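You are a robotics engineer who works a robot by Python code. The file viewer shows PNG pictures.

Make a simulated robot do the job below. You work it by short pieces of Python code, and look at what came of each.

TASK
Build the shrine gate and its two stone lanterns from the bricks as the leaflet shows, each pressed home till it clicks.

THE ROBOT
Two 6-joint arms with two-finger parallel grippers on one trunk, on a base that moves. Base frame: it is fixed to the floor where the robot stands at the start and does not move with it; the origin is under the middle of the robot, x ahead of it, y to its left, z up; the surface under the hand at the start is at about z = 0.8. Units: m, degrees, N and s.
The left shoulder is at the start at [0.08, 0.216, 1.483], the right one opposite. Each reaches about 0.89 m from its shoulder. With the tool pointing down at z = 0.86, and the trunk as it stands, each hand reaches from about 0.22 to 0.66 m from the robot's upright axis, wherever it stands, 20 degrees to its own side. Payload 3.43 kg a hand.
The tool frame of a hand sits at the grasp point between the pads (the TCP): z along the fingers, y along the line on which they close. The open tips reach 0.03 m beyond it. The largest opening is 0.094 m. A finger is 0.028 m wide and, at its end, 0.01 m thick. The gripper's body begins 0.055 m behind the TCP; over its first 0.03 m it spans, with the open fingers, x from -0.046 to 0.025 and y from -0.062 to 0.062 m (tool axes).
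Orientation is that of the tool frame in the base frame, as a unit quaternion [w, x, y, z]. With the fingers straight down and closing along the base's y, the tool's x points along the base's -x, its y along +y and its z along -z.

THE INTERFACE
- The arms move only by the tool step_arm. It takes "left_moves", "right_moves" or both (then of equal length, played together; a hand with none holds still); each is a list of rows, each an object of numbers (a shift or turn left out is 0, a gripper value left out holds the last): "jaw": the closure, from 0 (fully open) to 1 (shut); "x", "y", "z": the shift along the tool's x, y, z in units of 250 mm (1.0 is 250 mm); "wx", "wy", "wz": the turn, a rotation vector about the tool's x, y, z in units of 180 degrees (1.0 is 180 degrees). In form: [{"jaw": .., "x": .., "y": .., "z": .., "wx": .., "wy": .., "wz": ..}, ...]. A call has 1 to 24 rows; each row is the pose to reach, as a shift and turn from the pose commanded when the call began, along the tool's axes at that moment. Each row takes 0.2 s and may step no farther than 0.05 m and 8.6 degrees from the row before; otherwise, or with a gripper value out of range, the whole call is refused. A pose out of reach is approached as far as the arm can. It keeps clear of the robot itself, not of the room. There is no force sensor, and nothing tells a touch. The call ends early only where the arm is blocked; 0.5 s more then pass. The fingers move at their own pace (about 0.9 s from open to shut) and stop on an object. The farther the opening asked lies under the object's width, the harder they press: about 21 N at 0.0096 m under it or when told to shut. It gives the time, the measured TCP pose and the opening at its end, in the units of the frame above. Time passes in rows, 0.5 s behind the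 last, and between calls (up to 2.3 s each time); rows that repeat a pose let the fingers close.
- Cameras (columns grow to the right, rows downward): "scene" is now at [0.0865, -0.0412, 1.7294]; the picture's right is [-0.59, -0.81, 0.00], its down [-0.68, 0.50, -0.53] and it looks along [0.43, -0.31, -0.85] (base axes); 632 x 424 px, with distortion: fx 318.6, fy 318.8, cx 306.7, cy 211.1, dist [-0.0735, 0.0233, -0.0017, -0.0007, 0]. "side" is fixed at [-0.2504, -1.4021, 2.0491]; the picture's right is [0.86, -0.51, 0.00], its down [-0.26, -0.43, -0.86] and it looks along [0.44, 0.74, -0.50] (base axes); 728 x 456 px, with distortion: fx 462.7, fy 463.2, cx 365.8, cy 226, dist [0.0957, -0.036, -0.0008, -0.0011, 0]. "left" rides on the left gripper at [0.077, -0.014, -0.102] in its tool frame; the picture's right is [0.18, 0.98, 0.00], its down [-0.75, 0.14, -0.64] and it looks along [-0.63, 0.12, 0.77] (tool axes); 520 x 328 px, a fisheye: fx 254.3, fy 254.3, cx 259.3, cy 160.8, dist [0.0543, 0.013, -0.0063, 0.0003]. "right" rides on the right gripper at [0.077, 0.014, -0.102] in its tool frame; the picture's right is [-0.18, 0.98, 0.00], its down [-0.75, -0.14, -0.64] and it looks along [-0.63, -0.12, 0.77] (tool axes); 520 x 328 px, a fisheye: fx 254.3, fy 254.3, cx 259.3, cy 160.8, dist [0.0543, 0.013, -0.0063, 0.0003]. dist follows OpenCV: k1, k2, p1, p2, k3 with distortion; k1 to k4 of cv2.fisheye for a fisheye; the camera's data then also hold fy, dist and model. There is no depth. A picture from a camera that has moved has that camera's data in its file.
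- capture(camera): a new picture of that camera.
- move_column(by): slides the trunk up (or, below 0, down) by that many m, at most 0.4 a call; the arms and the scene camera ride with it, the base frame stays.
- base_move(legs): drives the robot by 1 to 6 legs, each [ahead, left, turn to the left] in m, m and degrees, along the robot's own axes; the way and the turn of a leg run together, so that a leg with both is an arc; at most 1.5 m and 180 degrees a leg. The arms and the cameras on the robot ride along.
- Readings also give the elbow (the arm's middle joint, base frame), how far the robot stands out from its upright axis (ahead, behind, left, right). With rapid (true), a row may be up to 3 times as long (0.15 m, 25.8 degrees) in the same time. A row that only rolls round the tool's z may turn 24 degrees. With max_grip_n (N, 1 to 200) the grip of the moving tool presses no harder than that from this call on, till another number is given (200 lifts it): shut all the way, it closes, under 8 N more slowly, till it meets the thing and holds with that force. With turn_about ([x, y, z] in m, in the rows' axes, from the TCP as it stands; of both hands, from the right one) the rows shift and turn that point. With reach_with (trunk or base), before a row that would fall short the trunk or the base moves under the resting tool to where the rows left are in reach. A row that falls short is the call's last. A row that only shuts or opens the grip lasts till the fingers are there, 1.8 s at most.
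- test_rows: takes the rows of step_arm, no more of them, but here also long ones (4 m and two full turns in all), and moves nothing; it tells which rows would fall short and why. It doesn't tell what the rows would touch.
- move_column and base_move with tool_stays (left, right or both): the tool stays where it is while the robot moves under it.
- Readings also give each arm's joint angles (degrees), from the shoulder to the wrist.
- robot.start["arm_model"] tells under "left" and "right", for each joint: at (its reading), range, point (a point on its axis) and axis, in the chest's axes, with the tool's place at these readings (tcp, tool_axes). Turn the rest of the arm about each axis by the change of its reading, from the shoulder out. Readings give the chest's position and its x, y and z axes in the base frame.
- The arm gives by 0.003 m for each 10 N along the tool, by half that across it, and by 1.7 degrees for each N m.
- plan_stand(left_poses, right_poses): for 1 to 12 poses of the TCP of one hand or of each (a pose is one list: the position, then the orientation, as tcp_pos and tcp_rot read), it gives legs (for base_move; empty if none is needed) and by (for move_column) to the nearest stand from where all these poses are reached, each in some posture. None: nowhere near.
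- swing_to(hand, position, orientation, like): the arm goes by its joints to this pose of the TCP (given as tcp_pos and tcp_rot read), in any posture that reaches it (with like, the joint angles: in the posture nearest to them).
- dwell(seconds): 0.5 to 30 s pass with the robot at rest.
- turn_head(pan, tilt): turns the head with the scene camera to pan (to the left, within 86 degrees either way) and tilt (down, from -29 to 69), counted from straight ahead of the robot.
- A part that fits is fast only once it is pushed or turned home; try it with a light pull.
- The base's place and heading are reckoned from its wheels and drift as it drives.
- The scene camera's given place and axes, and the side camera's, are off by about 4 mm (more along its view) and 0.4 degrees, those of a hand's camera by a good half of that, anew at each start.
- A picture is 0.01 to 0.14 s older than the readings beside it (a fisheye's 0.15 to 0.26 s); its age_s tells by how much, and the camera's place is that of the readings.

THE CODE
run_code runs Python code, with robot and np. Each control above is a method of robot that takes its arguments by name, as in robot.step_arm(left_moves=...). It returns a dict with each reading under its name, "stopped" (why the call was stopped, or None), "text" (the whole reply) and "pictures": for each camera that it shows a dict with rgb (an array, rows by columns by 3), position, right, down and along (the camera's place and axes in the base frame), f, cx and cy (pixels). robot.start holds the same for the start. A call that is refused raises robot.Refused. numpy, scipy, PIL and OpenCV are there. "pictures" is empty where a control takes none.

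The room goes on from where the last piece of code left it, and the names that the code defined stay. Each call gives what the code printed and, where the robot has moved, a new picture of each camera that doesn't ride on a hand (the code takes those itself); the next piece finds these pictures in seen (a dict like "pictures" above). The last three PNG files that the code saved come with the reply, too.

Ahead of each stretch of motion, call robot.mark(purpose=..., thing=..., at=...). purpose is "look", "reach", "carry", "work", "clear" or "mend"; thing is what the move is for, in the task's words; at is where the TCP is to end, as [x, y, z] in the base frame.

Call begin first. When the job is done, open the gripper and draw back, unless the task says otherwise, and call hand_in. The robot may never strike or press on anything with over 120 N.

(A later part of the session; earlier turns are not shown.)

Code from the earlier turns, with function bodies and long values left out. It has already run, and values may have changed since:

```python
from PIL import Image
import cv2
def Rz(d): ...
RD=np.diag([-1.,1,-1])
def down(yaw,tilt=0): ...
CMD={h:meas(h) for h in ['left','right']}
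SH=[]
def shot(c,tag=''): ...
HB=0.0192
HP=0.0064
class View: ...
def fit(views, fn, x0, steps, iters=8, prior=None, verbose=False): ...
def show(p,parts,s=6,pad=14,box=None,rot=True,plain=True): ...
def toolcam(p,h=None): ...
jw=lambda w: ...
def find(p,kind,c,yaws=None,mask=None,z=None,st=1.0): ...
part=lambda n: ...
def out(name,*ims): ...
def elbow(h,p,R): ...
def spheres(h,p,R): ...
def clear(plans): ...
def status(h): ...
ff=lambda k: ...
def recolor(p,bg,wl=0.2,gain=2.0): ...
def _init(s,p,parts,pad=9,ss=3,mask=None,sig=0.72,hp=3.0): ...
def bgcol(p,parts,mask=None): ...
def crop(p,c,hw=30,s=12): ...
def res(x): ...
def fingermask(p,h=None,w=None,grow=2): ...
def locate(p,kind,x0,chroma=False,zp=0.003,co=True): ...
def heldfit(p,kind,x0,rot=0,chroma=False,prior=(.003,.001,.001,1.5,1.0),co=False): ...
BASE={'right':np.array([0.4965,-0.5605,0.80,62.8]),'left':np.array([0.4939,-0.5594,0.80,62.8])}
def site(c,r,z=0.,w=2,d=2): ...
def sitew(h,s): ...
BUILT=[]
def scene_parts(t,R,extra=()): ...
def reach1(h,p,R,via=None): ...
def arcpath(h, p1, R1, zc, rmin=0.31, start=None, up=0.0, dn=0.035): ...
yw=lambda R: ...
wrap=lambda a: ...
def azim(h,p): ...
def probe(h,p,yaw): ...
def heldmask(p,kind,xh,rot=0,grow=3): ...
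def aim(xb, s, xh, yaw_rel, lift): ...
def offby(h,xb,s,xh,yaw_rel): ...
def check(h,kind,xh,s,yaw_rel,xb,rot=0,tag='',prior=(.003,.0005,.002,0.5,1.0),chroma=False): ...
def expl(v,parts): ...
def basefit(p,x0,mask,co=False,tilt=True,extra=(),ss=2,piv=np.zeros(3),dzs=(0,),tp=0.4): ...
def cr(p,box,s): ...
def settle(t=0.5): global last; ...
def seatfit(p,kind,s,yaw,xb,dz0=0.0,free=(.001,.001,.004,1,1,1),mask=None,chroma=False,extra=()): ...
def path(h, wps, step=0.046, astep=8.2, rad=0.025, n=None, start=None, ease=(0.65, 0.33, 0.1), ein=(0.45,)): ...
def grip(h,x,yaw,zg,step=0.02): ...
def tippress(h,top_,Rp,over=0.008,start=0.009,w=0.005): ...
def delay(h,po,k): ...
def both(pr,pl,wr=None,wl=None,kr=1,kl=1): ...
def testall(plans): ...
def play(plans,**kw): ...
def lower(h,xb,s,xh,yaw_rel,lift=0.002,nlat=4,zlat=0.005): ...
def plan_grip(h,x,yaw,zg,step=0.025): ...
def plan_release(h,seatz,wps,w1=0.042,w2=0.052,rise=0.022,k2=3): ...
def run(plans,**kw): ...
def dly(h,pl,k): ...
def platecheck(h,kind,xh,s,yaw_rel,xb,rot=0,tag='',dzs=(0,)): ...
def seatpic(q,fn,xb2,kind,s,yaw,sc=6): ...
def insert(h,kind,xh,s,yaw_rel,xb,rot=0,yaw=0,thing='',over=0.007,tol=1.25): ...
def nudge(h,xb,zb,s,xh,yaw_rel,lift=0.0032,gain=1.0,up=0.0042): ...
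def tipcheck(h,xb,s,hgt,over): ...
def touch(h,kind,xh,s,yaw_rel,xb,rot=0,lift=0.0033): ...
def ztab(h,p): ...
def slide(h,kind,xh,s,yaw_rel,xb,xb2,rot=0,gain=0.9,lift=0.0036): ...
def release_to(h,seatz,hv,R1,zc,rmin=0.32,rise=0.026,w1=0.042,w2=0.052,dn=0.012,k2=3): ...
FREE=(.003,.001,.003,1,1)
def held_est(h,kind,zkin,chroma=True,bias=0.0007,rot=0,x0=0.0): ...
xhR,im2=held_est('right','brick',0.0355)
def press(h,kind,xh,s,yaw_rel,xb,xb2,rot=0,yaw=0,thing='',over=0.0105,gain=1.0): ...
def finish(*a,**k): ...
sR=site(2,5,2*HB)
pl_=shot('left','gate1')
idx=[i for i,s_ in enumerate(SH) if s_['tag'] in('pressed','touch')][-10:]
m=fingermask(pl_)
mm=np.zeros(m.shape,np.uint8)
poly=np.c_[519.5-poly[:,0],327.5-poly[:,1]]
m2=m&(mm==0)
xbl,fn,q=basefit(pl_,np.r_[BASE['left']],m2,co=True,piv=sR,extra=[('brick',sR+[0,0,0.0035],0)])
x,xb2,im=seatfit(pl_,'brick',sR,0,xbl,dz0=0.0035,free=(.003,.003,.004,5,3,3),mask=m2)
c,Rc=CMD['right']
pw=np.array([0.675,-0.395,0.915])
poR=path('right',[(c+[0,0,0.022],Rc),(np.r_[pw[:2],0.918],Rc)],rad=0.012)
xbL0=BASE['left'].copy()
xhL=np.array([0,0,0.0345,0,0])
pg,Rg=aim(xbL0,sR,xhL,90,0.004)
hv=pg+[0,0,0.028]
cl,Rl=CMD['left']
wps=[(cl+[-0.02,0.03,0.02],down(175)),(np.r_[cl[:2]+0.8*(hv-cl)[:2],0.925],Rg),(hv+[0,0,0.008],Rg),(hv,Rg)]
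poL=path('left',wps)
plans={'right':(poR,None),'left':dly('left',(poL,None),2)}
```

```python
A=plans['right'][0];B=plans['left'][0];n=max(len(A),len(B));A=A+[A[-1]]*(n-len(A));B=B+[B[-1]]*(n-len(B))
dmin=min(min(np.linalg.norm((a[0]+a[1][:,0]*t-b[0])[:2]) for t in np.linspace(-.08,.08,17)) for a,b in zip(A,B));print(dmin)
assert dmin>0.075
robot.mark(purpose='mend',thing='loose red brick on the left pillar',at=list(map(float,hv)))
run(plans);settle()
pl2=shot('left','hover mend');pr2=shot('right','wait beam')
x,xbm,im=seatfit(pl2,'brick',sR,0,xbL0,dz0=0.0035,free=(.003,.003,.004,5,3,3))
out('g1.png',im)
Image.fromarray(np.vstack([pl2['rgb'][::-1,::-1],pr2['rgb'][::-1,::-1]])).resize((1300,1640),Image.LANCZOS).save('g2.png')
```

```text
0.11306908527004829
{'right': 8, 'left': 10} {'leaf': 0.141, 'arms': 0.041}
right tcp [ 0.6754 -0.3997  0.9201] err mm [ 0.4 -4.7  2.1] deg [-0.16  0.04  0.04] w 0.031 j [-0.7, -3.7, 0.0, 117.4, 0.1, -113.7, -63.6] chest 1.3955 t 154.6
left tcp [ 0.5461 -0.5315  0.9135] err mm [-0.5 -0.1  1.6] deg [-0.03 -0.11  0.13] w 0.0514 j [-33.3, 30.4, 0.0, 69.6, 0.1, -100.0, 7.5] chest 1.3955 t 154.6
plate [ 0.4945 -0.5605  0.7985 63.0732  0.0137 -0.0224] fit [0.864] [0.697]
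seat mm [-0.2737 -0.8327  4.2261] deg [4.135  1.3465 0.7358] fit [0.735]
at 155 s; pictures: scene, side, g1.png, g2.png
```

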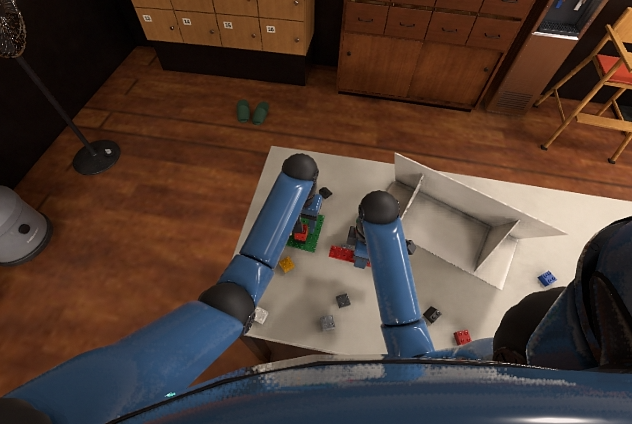

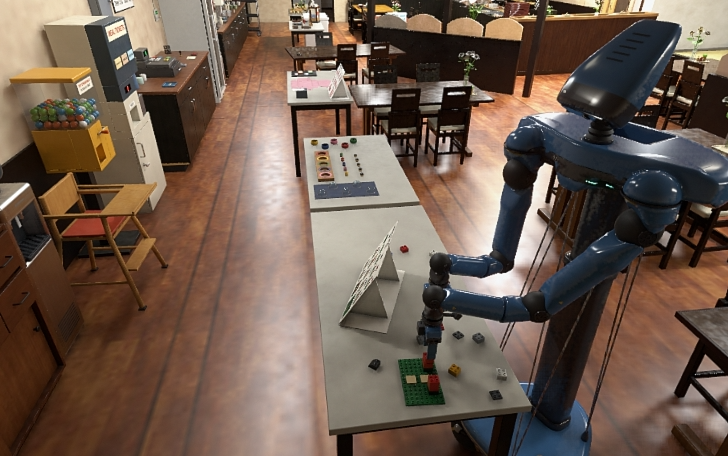

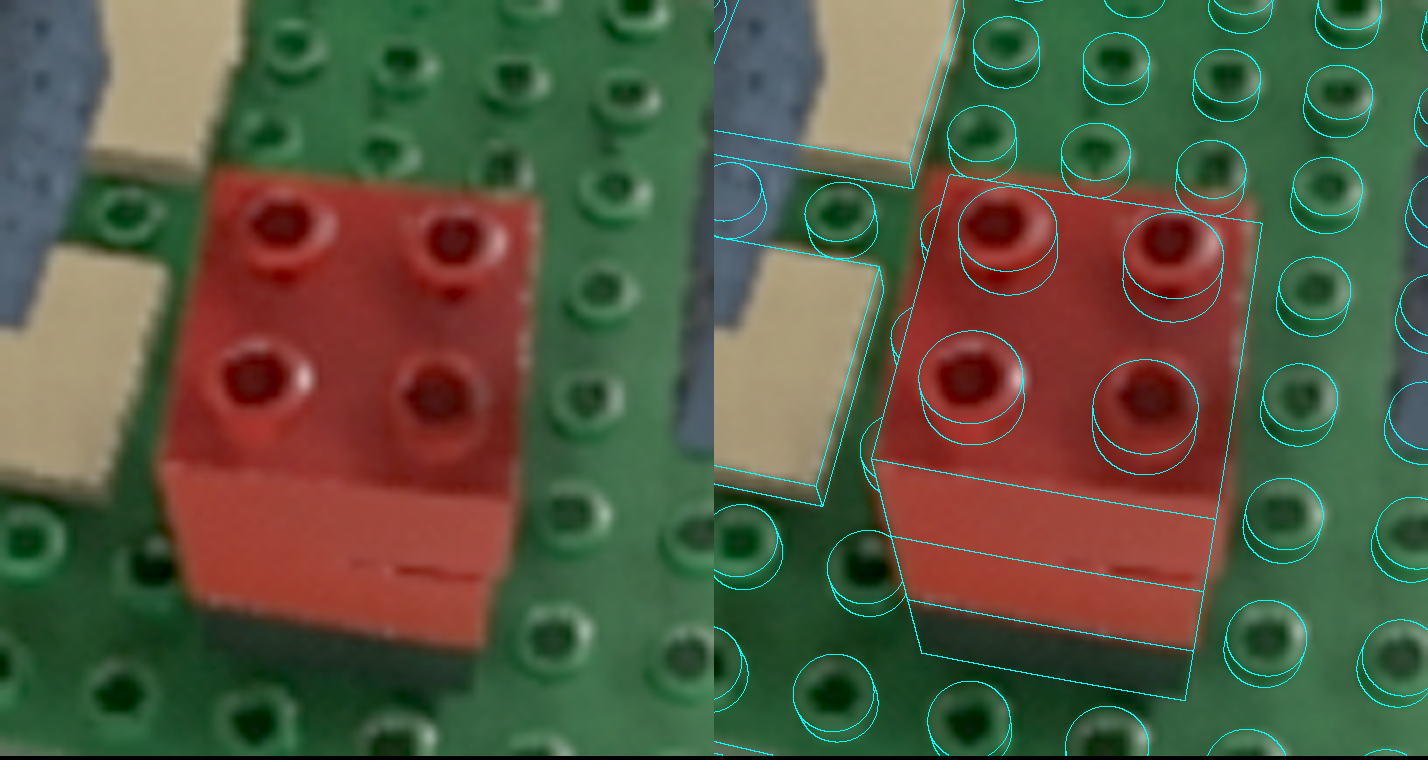

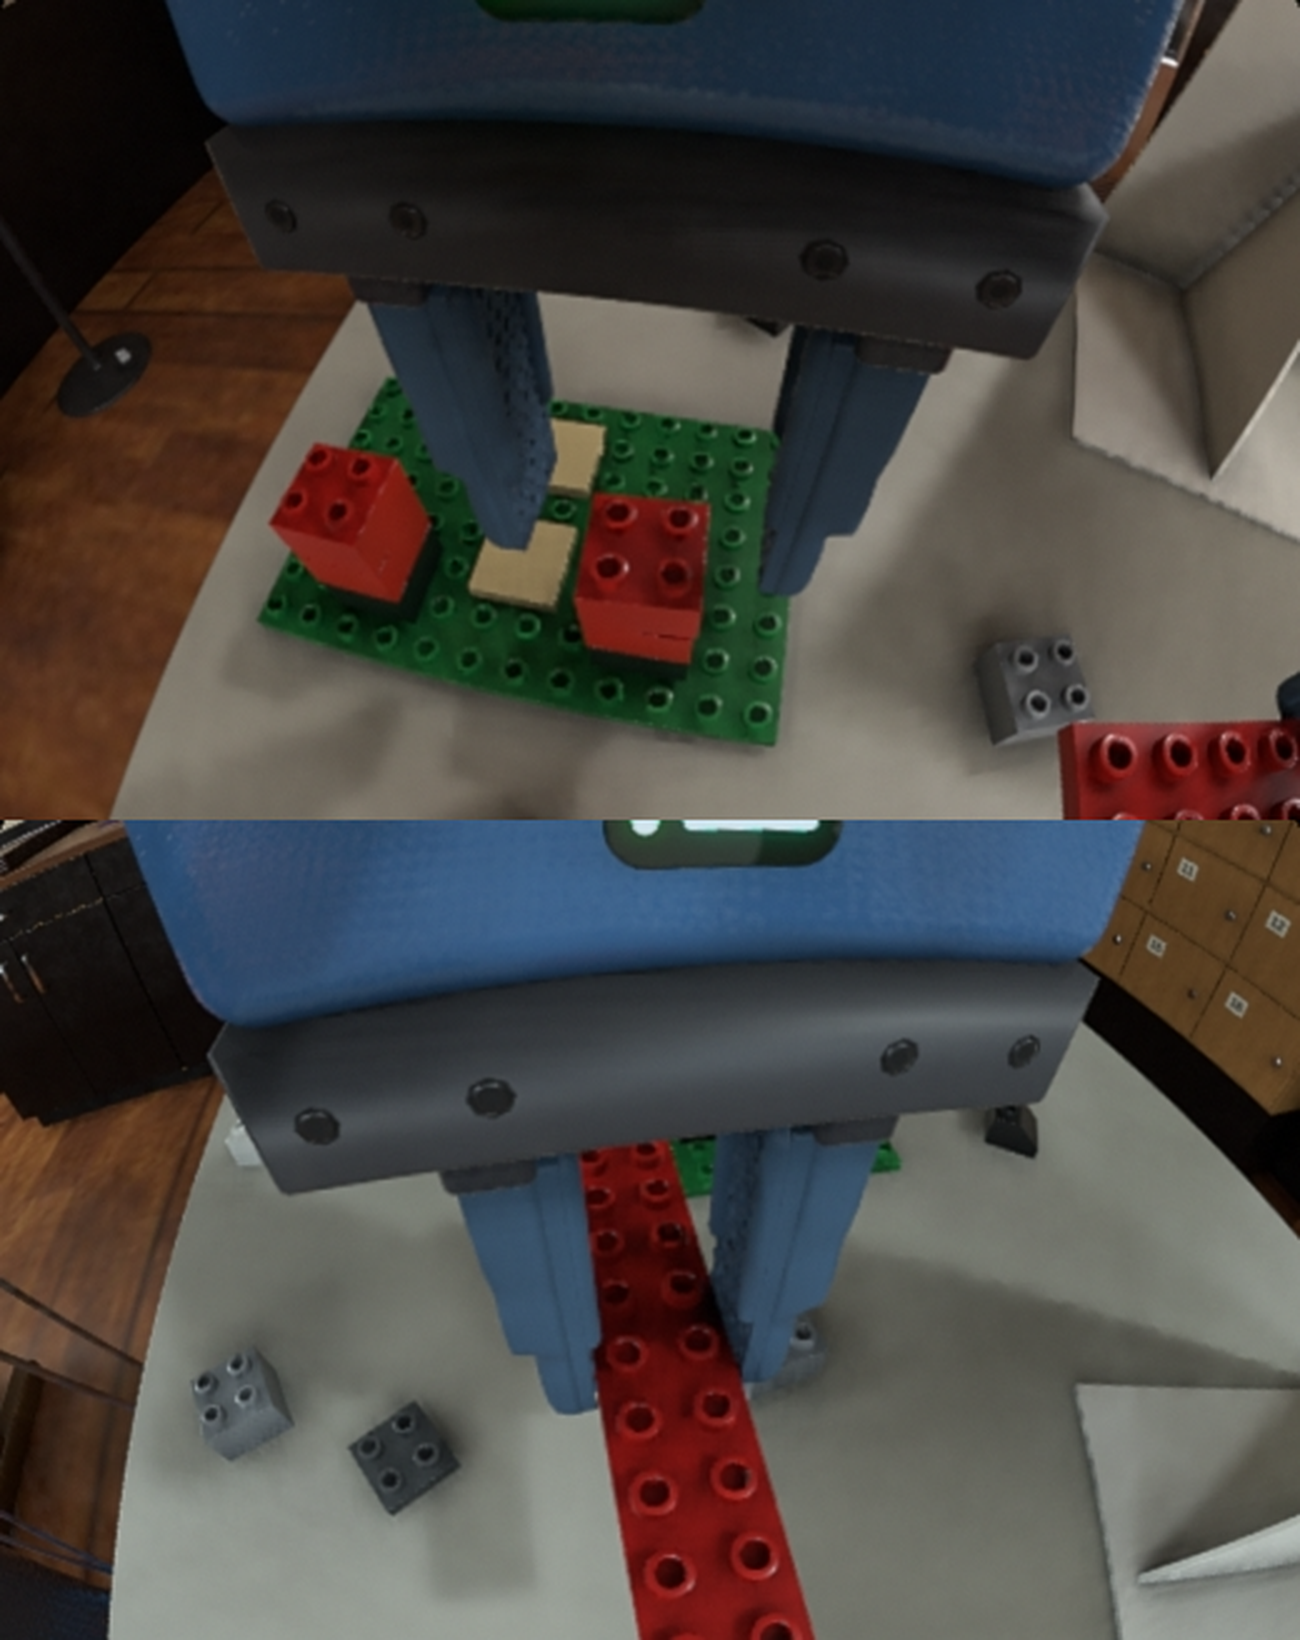

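```python
B0=list(BUILT)
for k in range(len(B0)):
    if k in(0,1) or (abs(B0[k][1][2]-HP-2*HB)<1e-4):
        BUILT[:]=B0[:k]+B0[k+1:]
        print(B0[k][0],B0[k][1],end=' ')
        seatfit(pl2,B0[k][0],B0[k][1],0,xbm,dz0=0.0015,free=(.0003,.0003,.004,.3,.3,.3),extra=[('brick',sR+[0,-0.0008,0.004],4)])
BUILT[:]=B0
xbg=xbm.copy();xbg[2]=0.7995
pg,Rg=aim(xbg,sR,xhL,90,0.004);print(pg,yw(Rg))
robot.mark(purpose='mend',thing='loose red brick on the left pillar',at=list(map(float,pg)))
play({'left':plan_grip('left',pg,yw(Rg),pg[2])})
p,xb1,xh2,im,im2=check('left','brick',xhL,sR,90,xbg,0,'regrip',prior=FREE)
out('g1.png',im,im2)
```

```text
tile [-0.      0.032   0.0064] plate [ 0.4946 -0.5605  0.7985 63.0272  0.0509  0.0302] fit [0.854] [0.67]
seat mm [-0.2082  0.0051  0.3047] deg [-0.0209 -0.0375  0.0542] fit [0.868]
tile [-0.     -0.016   0.0064] plate [ 0.4946 -0.5604  0.7984 63.03    0.0344  0.0672] fit [0.851] [0.659]
seat mm [ 0.092  -0.1612  0.7252] deg [0.0102 0.0127 0.0097] fit [0.905]
brick [-0.048  -0.032   0.0448] plate [ 0.4946 -0.5606  0.7983 63.0621  0.1279  0.1309] fit [0.868] [0.685]
seat mm [-0.152   0.3767 -0.0306] deg [-0.1631  0.0027  0.1882] fit [0.853]
[ 0.5448 -0.5322  0.8828] 153.07315860645238
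left tcp [ 0.5444 -0.5327  0.8831] err mm [-0.4 -0.5  0.3] deg [-0.05 -0.22  0.1 ] w 0.0307 j [-33.0, 30.4, 0.0, 64.0, 0.1, -94.6, 7.2] chest 1.3955 t 157.4
plate [ 0.4943 -0.5596  0.7999 63.0955 -0.0478 -0.0236] fit [0.746] [0.597]
held mm [ 0.0054  0.132  35.0798] deg [ 0.0179 -0.9207] fit [0.288]
to go (tool x,y,z mm) [-0.6  -0.84  3.03] yaw 0.0
at 157 s; pictures: scene, side, g1.png
```

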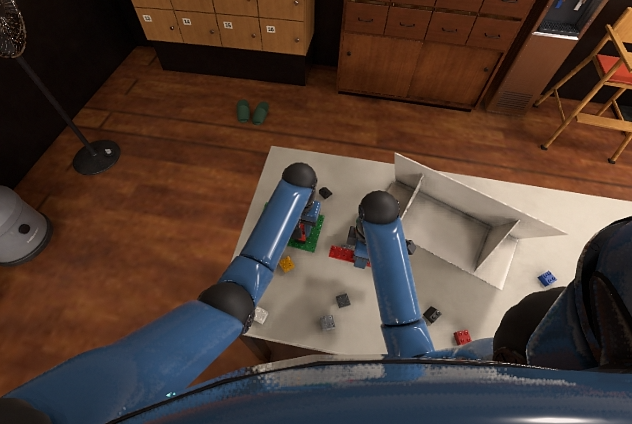

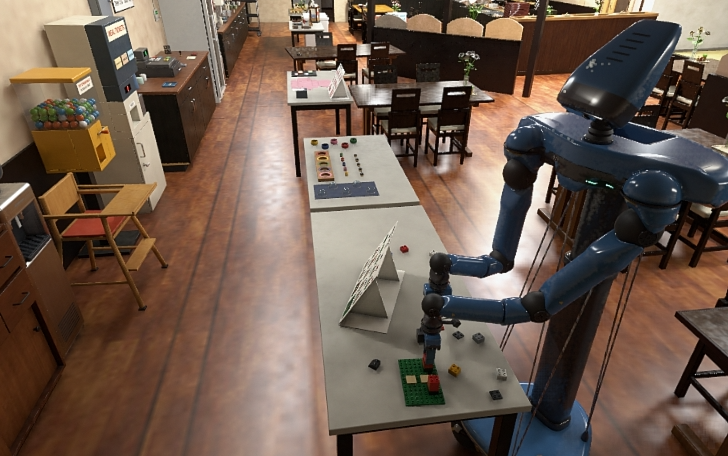

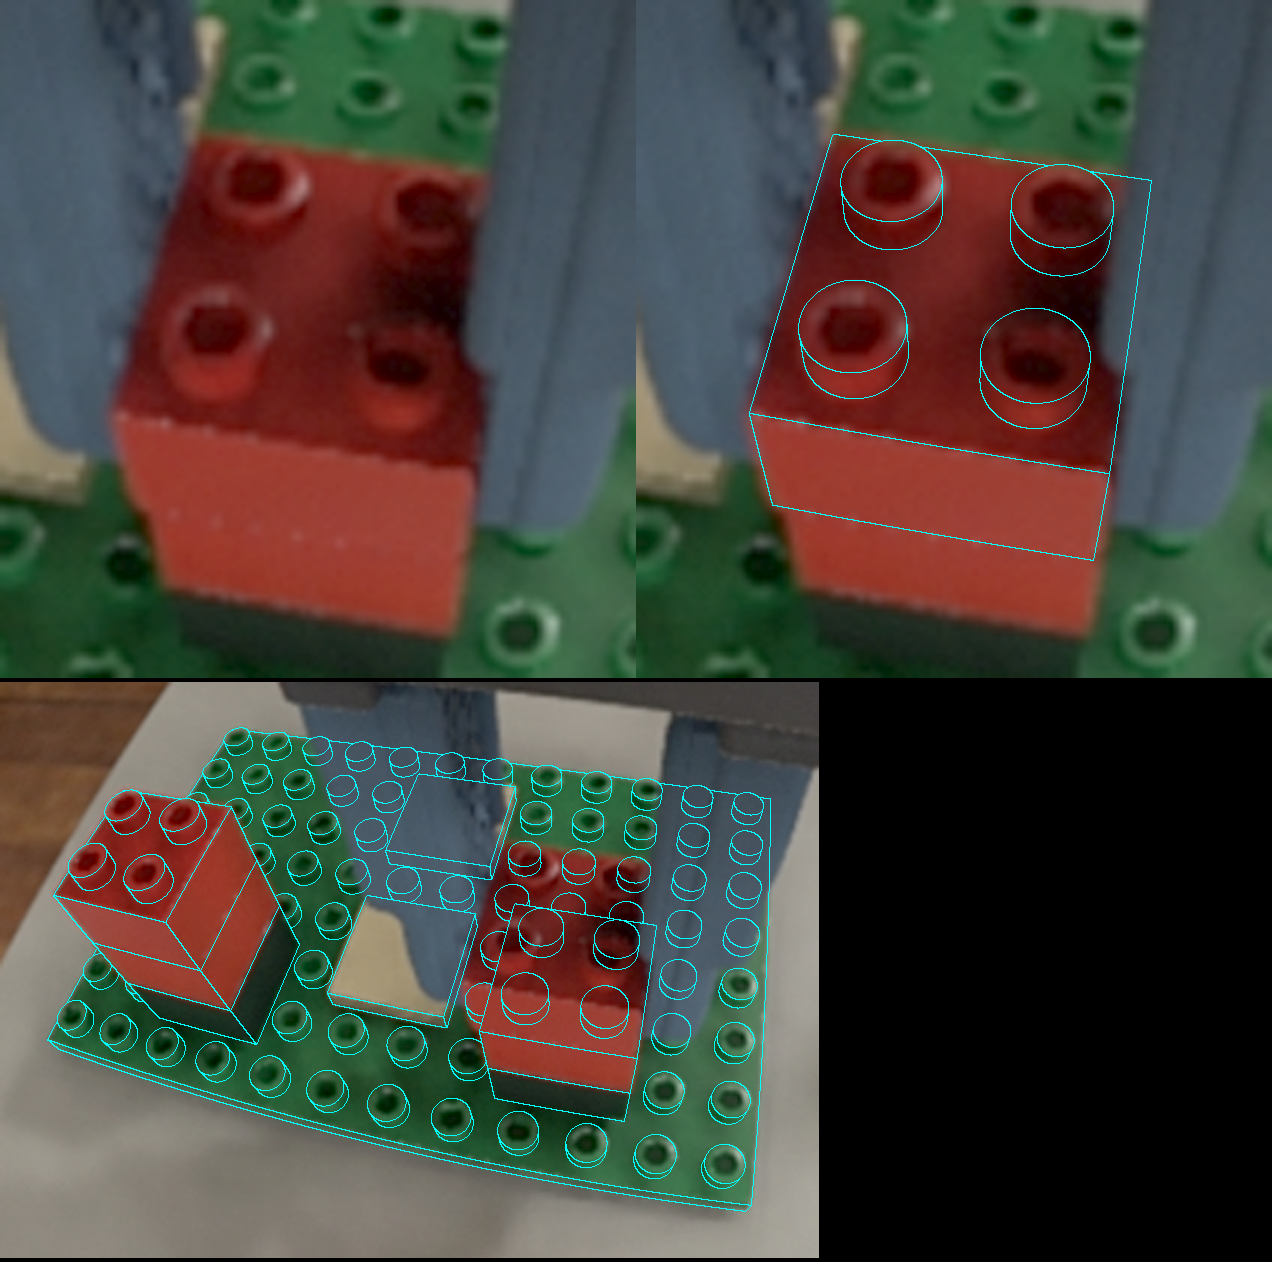

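```python
xhL=np.array([0.0005,0.0001,0.0342,0,0])
p,xb2,d,fn,q=slide('left','brick',xhL,sR,90,xb1,xb1,0,gain=0.9,lift=0.0038)
p_touch=p
x_t,im=heldfit(p,'brick',xhL,0,prior=FREE)
out('g1.png',im,show(q,fn(xb2),3,plain=False))
```

```text
left tcp [ 0.5444 -0.5306  0.8832] err mm [0.1 0.5 0.5] deg [-0.05 -0.22  0.1 ] w 0.0307 j [-33.1, 30.6, 0.0, 63.6, 0.1, -94.3, 7.3] chest 1.3955 t 158.3
plate [ 0.4945 -0.559   0.8003 63.0926 -0.0755 -0.0108] fit [0.747] [0.606]
to go (tool x,y,z mm) [-0.26 -0.69  3.43] yaw 0.02
held mm [-0.8663  0.2    35.566 ] deg [-0.0185 -2.1454] fit [0.347]
at 158 s; pictures: scene, side, g1.png
```

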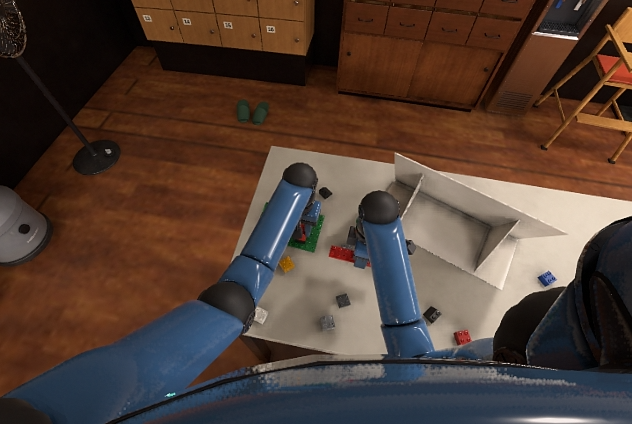

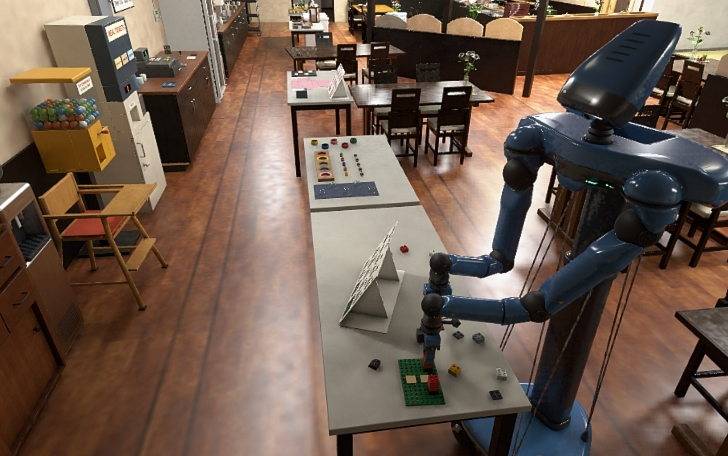

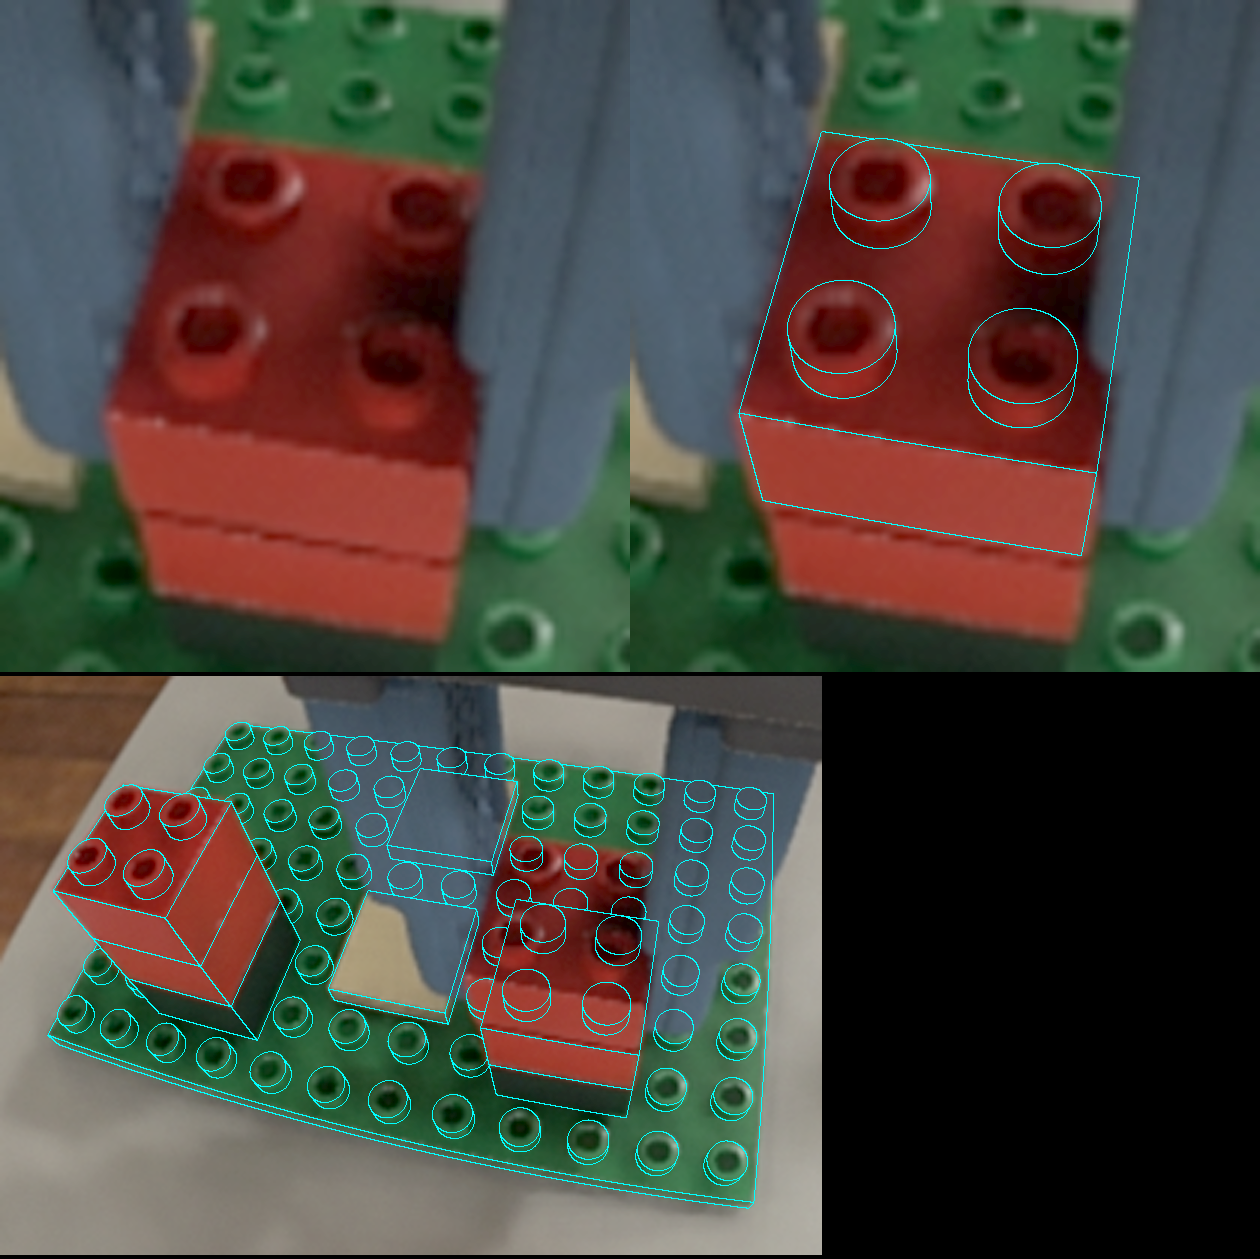

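```python
def pairfit(p,xh,togo,below=2,kind='brick',rot=0):
    q=toolcam(p);m=fingermask(p,grow=1)
    def fn(x,i=0):
        t=np.array(x[:3]);tl=t+np.array(x[3:6])
        return [(kind,t,RD@Rz(rot))]+[('brick',tl+[0,0,HB*(k+1)],RD) for k in range(below)]
    x0=np.r_[xh[:3],np.array(togo)/1000]
    x,sd_,ex=fit([View(q,fn(x0),ss=4,mask=m,pad=5)],fn,x0,[2e-4]*6,iters=8,prior=[.003,.001,.001,.003,.003,.0005])
    print('pair held',x[:3]*1000,'to go',x[3:]*1000,'sd',sd_[3:]*1000,ex)
    return x,show(q,fn(x),8,pad=10)
x,im=pairfit(p_touch,xhL,d)
out('g1.png',im)
for i,xh_,d_ in[(77,xhR,[-0.24,0.34,3.56]),(71,[-0.002,0,0.037],[0,0,3.6]),(63,[0,0,0.037],[0,0,3.6])]:
    print(i,end=' ');x,im=pairfit(SH[i],np.array(xh_),d_,below=2 if i>70 else 1)
    if i==77: out('g2.png',im)
```

```text
pair held [ 0.8638  0.0237 33.9032] to go [-0.6468 -0.5495  3.0263] sd [0.1317 0.0747 0.2625] [0.614]
77 pair held [ 2.3663 -0.0895 34.1267] to go [-0.3833  0.6133  3.3286] sd [0.1666 0.1014 0.3683] [0.428]
71 pair held [-1.7752 -0.0265 36.9511] to go [0.4957 1.1411 3.1572] sd [0.1332 0.0791 0.2771] [0.64]
63 pair held [-0.3464 -0.1251 38.2734] to go [-0.0036  1.2697  3.5376] sd [0.3251 0.4087 0.4895] [0.429]
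at 158 s; pictures: g1.png, g2.png
```

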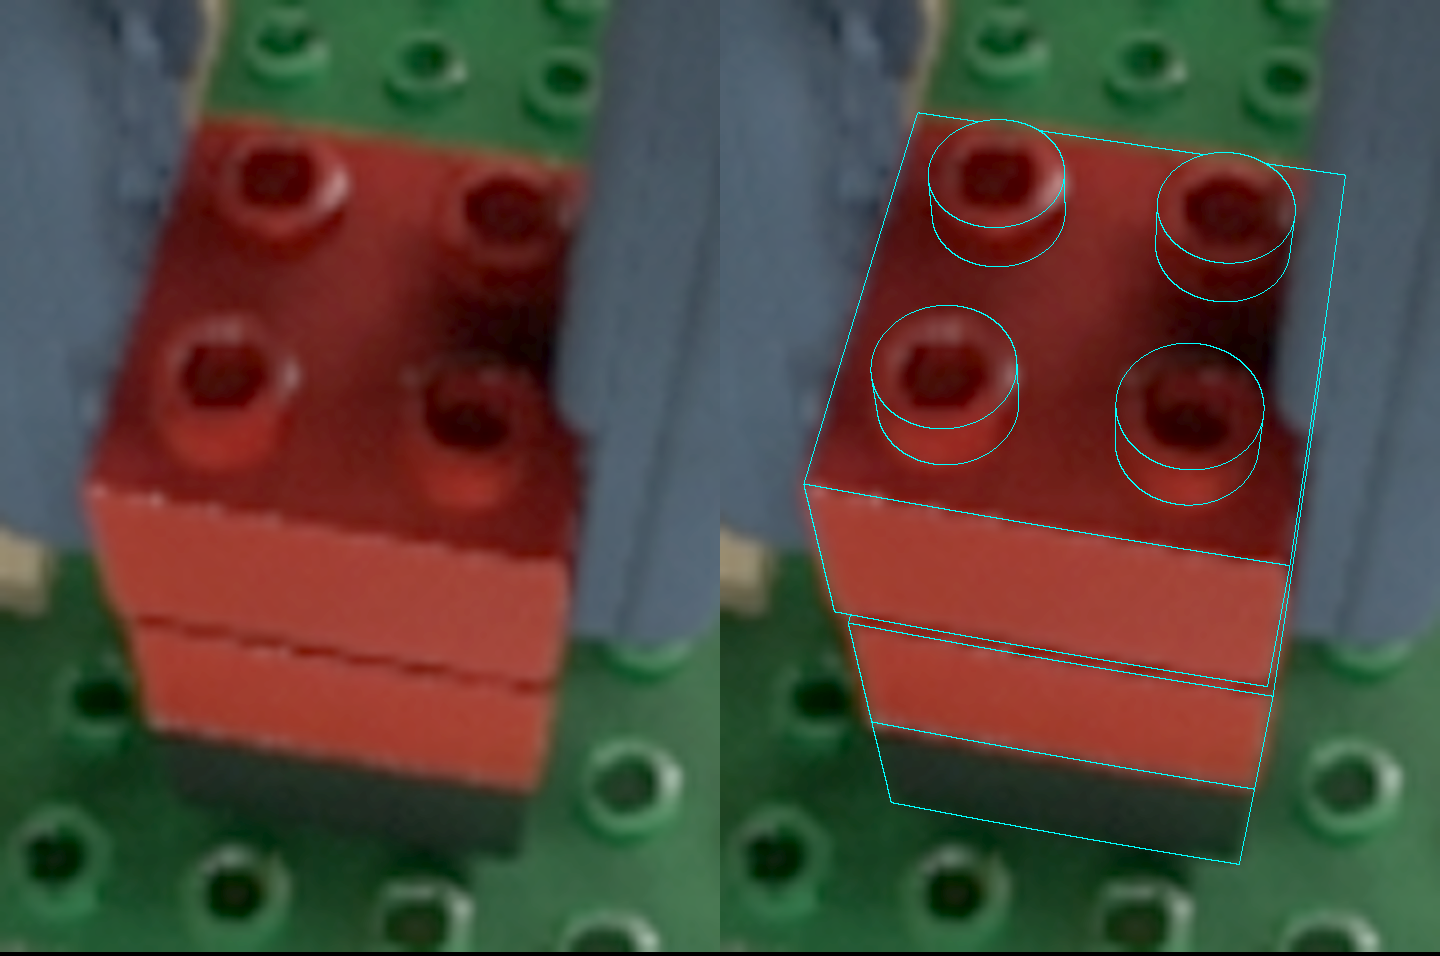

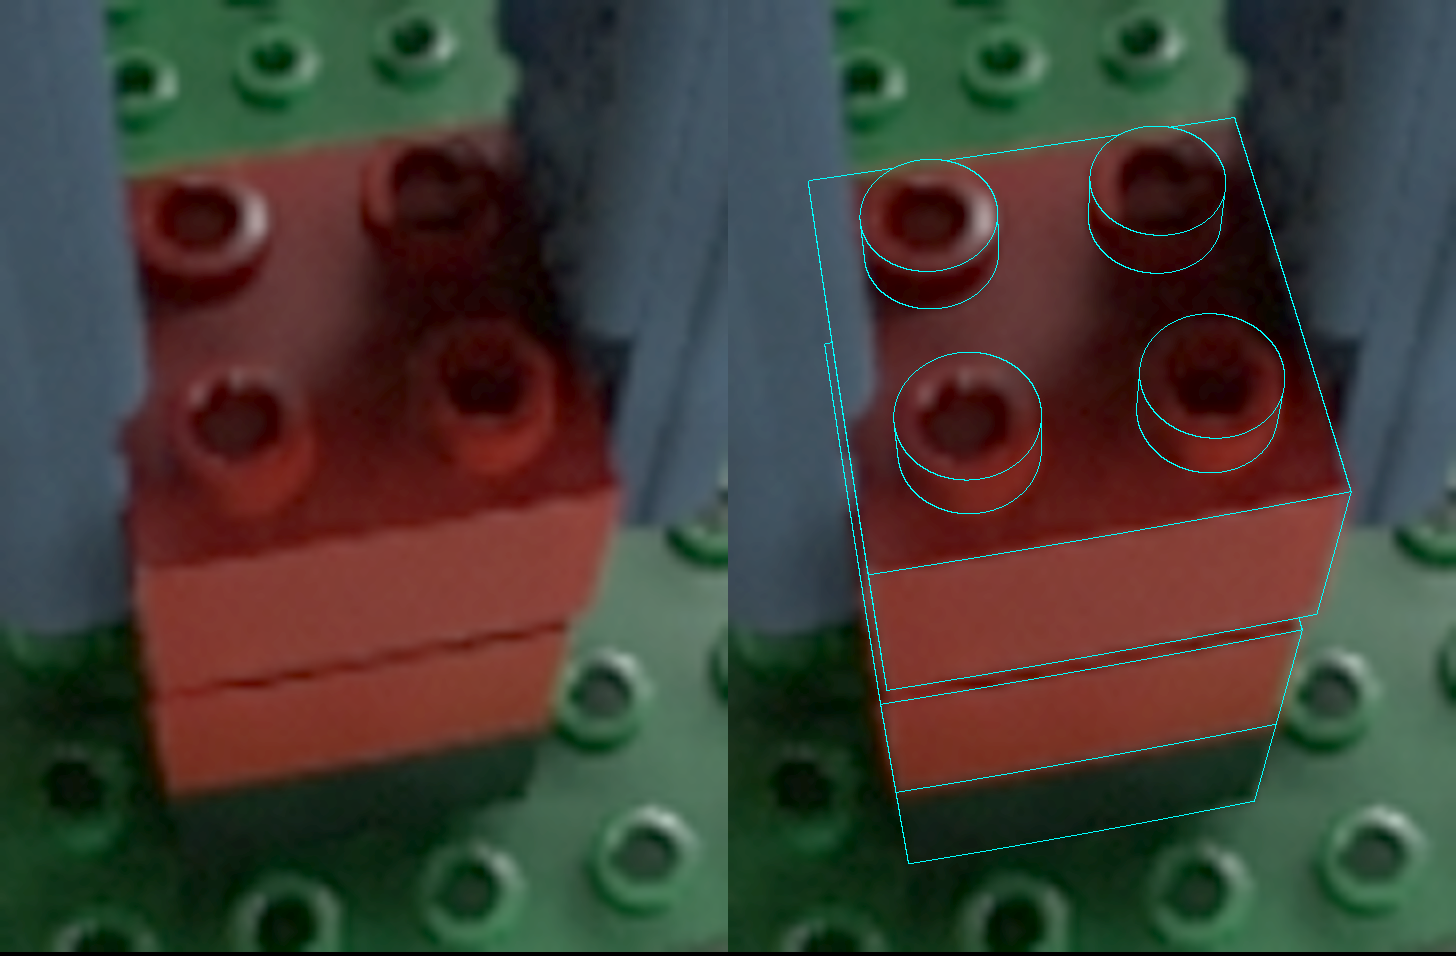

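```python
def slipof(p0,p1,kind,xh,rot=0,chroma=False):
    pr=(.004,.0005,.005,0.3,0.6)
    a,_=heldfit(p0,kind,xh,rot,prior=pr,chroma=chroma)
    b,im=heldfit(p1,kind,a,rot,prior=pr,chroma=chroma,co=True)
    drop=(p0['tcp'][0][2]-p1['tcp'][0][2])*1000;sl=(a[2]-b[2])*1000
    print('hand went down %.1f mm, part slid up %.1f mm, so part went down %.1f mm'%(drop,sl,drop-sl));return drop-sl,b,im
xhL=np.array([0.0008,0.0,0.0342,0,0])
xbz=xb2.copy();xbz[2]=0.8001
seatL,xb3,d,p_pr=press('left','brick',xhL,sR,90,xbz,xb2,0,0,'red brick',0.0105)
dn,b,im=slipof(p_touch,p_pr,'brick',xhL)
x,im=pairfit(p_pr,b,[0,0,max(0,3.4-dn)]);out('g1.png',im)
```

```text
left tcp [ 0.5438 -0.5317  0.8794] err mm [-0.2 -1.4  2.3] deg [0.  0.  0.1] w 0.0307 j [-33.2, 30.7, 0.0, 63.0, 0.0, -93.7, 7.4] chest 1.3952 t 160.5
plate [ 0.4942 -0.5591  0.7973 63.1231 -0.0994 -0.3264] fit [0.744] [0.605]
to go (tool x,y,z mm) [-0.18  0.21  0.81] yaw 0.05
held mm [-0.7753  0.1954 35.6168] deg [-0.0201 -1.7885] fit [0.346]
held mm [-0.5835  0.242  33.1308] deg [-0.0598 -1.8361] fit [0.286]
hand went down 3.8 mm, part slid up 2.5 mm, so part went down 1.3 mm
pair held [ 0.8579  0.0928 31.8156] to go [0.014  0.0938 1.9494] sd [0.1328 0.0752 0.2643] [0.572]
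at 161 s; pictures: scene, side, g6.png, g1.png
```

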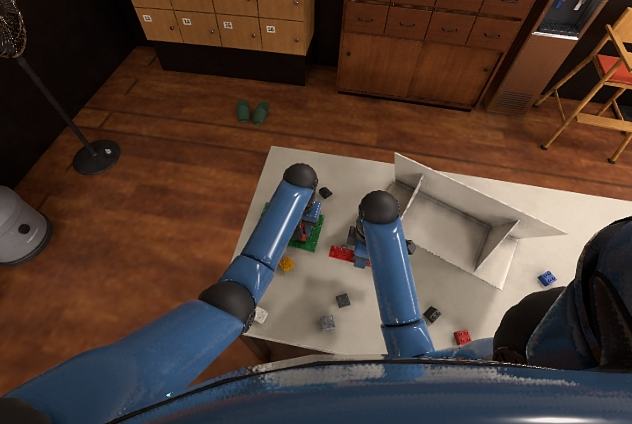

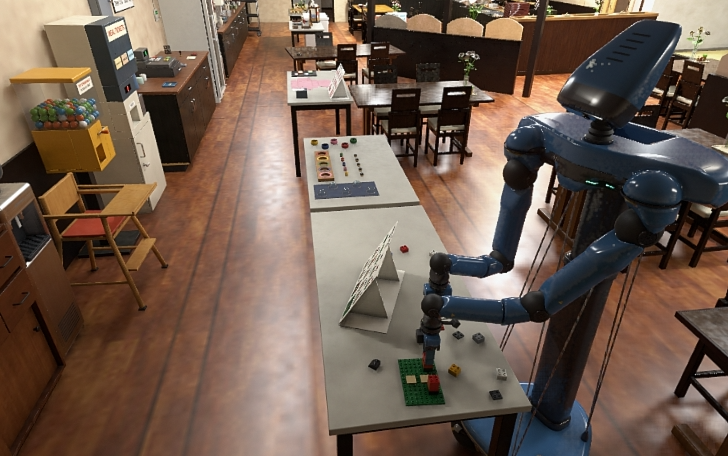

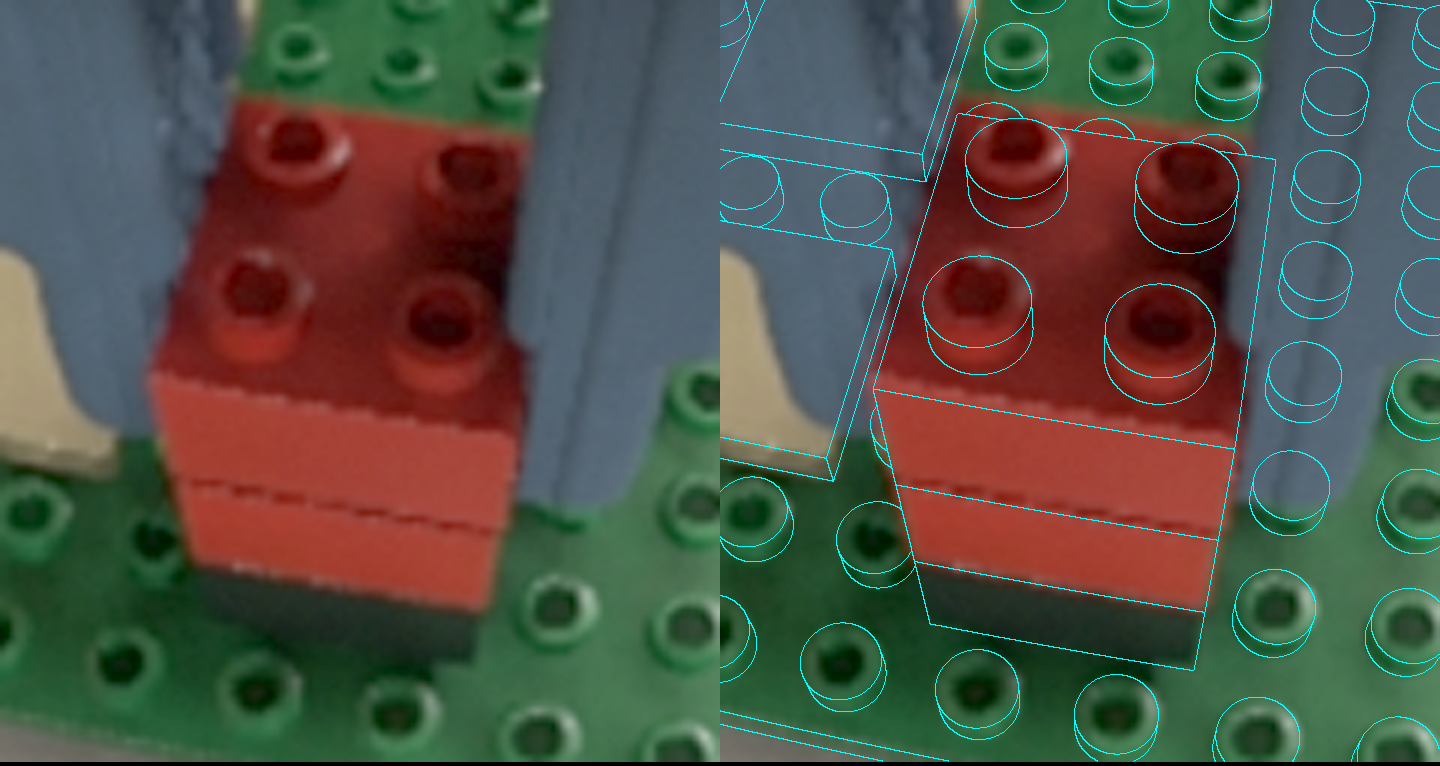

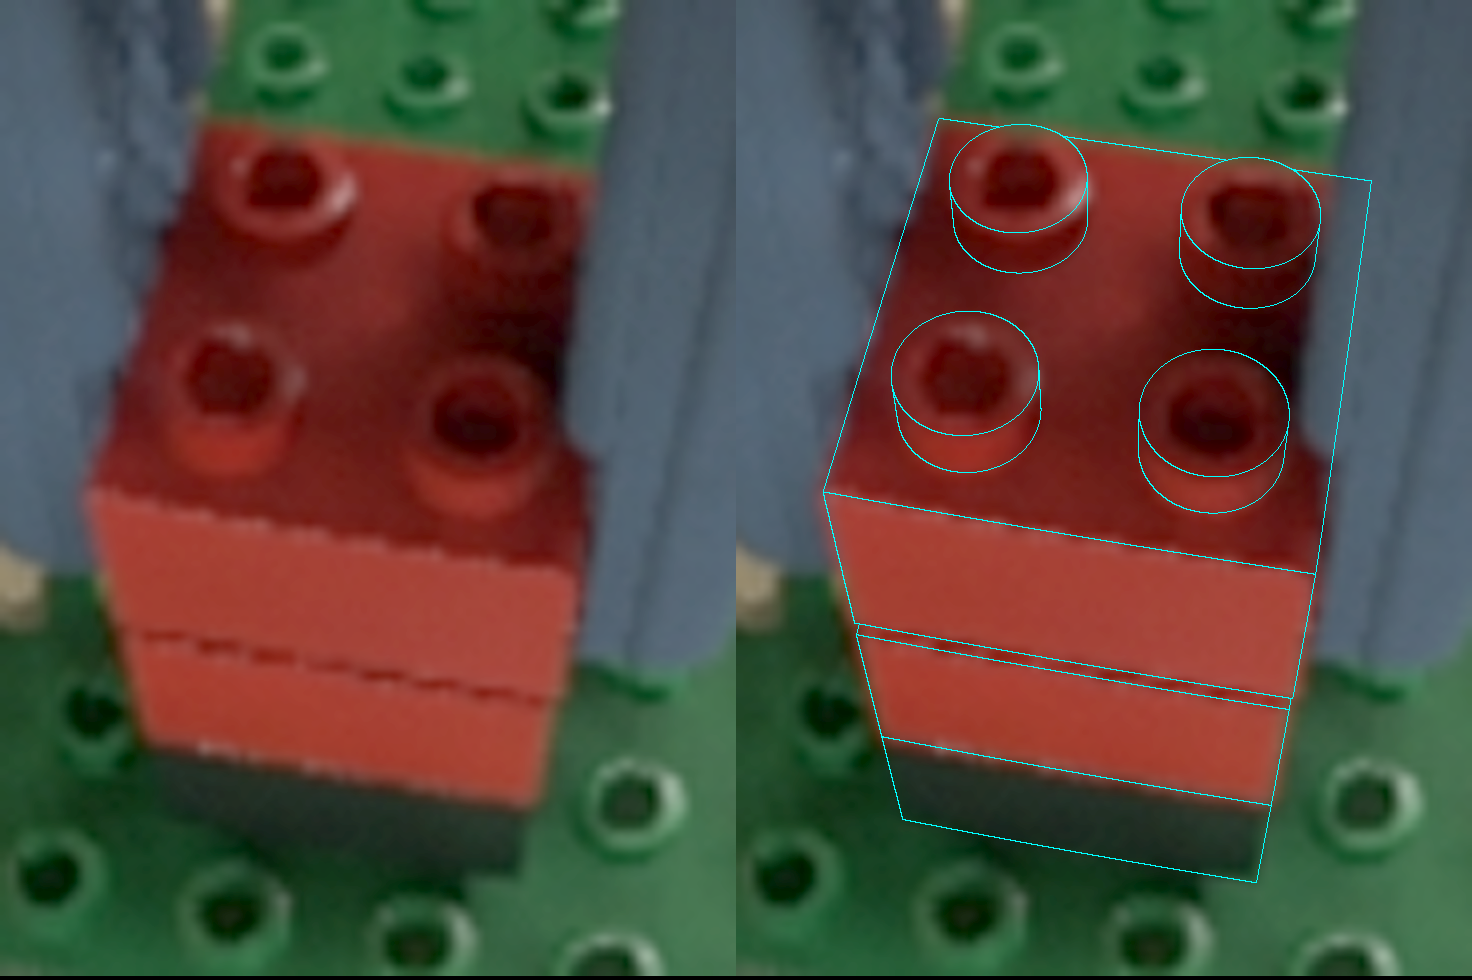

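```python
def release_press(h,zneutral,top_,over=0.015,w1=0.042,w=0.005,gap=0.0035,Rp=None,end=-0.002):
    c,R=CMD[h];Rp=R if Rp is None else Rp;c=np.r_[c[:2],zneutral];up=top_+[0,0,gap+0.007]
    po=[(c,R)]*3+[(np.r_[c[:2],(c[2]+up[2])/2],R),(np.r_[c[:2]+0.3*(up-c)[:2],up[2]],R),(up,Rp),(up,Rp),(up,Rp)]
    ja=[None,jw(w1),None,None,None,jw(w),None,None]
    po+=[(top_+[0,0,dz],Rp) for dz in(gap+0.002,gap-0.002,-0.35*over,-0.75*over,-0.95*over,-over,-0.4*over,end)]
    return po,ja+[None]*8
c,Rc=CMD['left'];top_=np.r_[(c+Rc[:,0]*0.0008)[:2],0.8001+HP+3*HB+0.0046+0.03]
robot.mark(purpose='work',thing='red brick',at=list(map(float,top_)))
play({'left':release_press('left',c[2]+0.0022,top_,0.015)})
g,q,fn,xbt=tipcheck('left',xbz,sR,HB+0.0046,0.002)
out('g1.png',seatpic(q,fn,xbt,'brick',sR,0))
```

```text
left tcp [ 0.5443 -0.53    0.9028] err mm [-0.4  0.7  6.1] deg [0.03 0.11 0.1 ] w 0.0056 j [-33.2, 30.7, 0.0, 66.9, -0.1, -97.5, 7.5] chest 1.3953 t 165.6
plate [ 0.4949 -0.5594  0.7948 63.0242  0.0131 -0.2926] fit [0.801] [0.676]
tips above the seated top, mm 3.32 deflection 5.3
at 166 s; pictures: scene, side, g1.png
```

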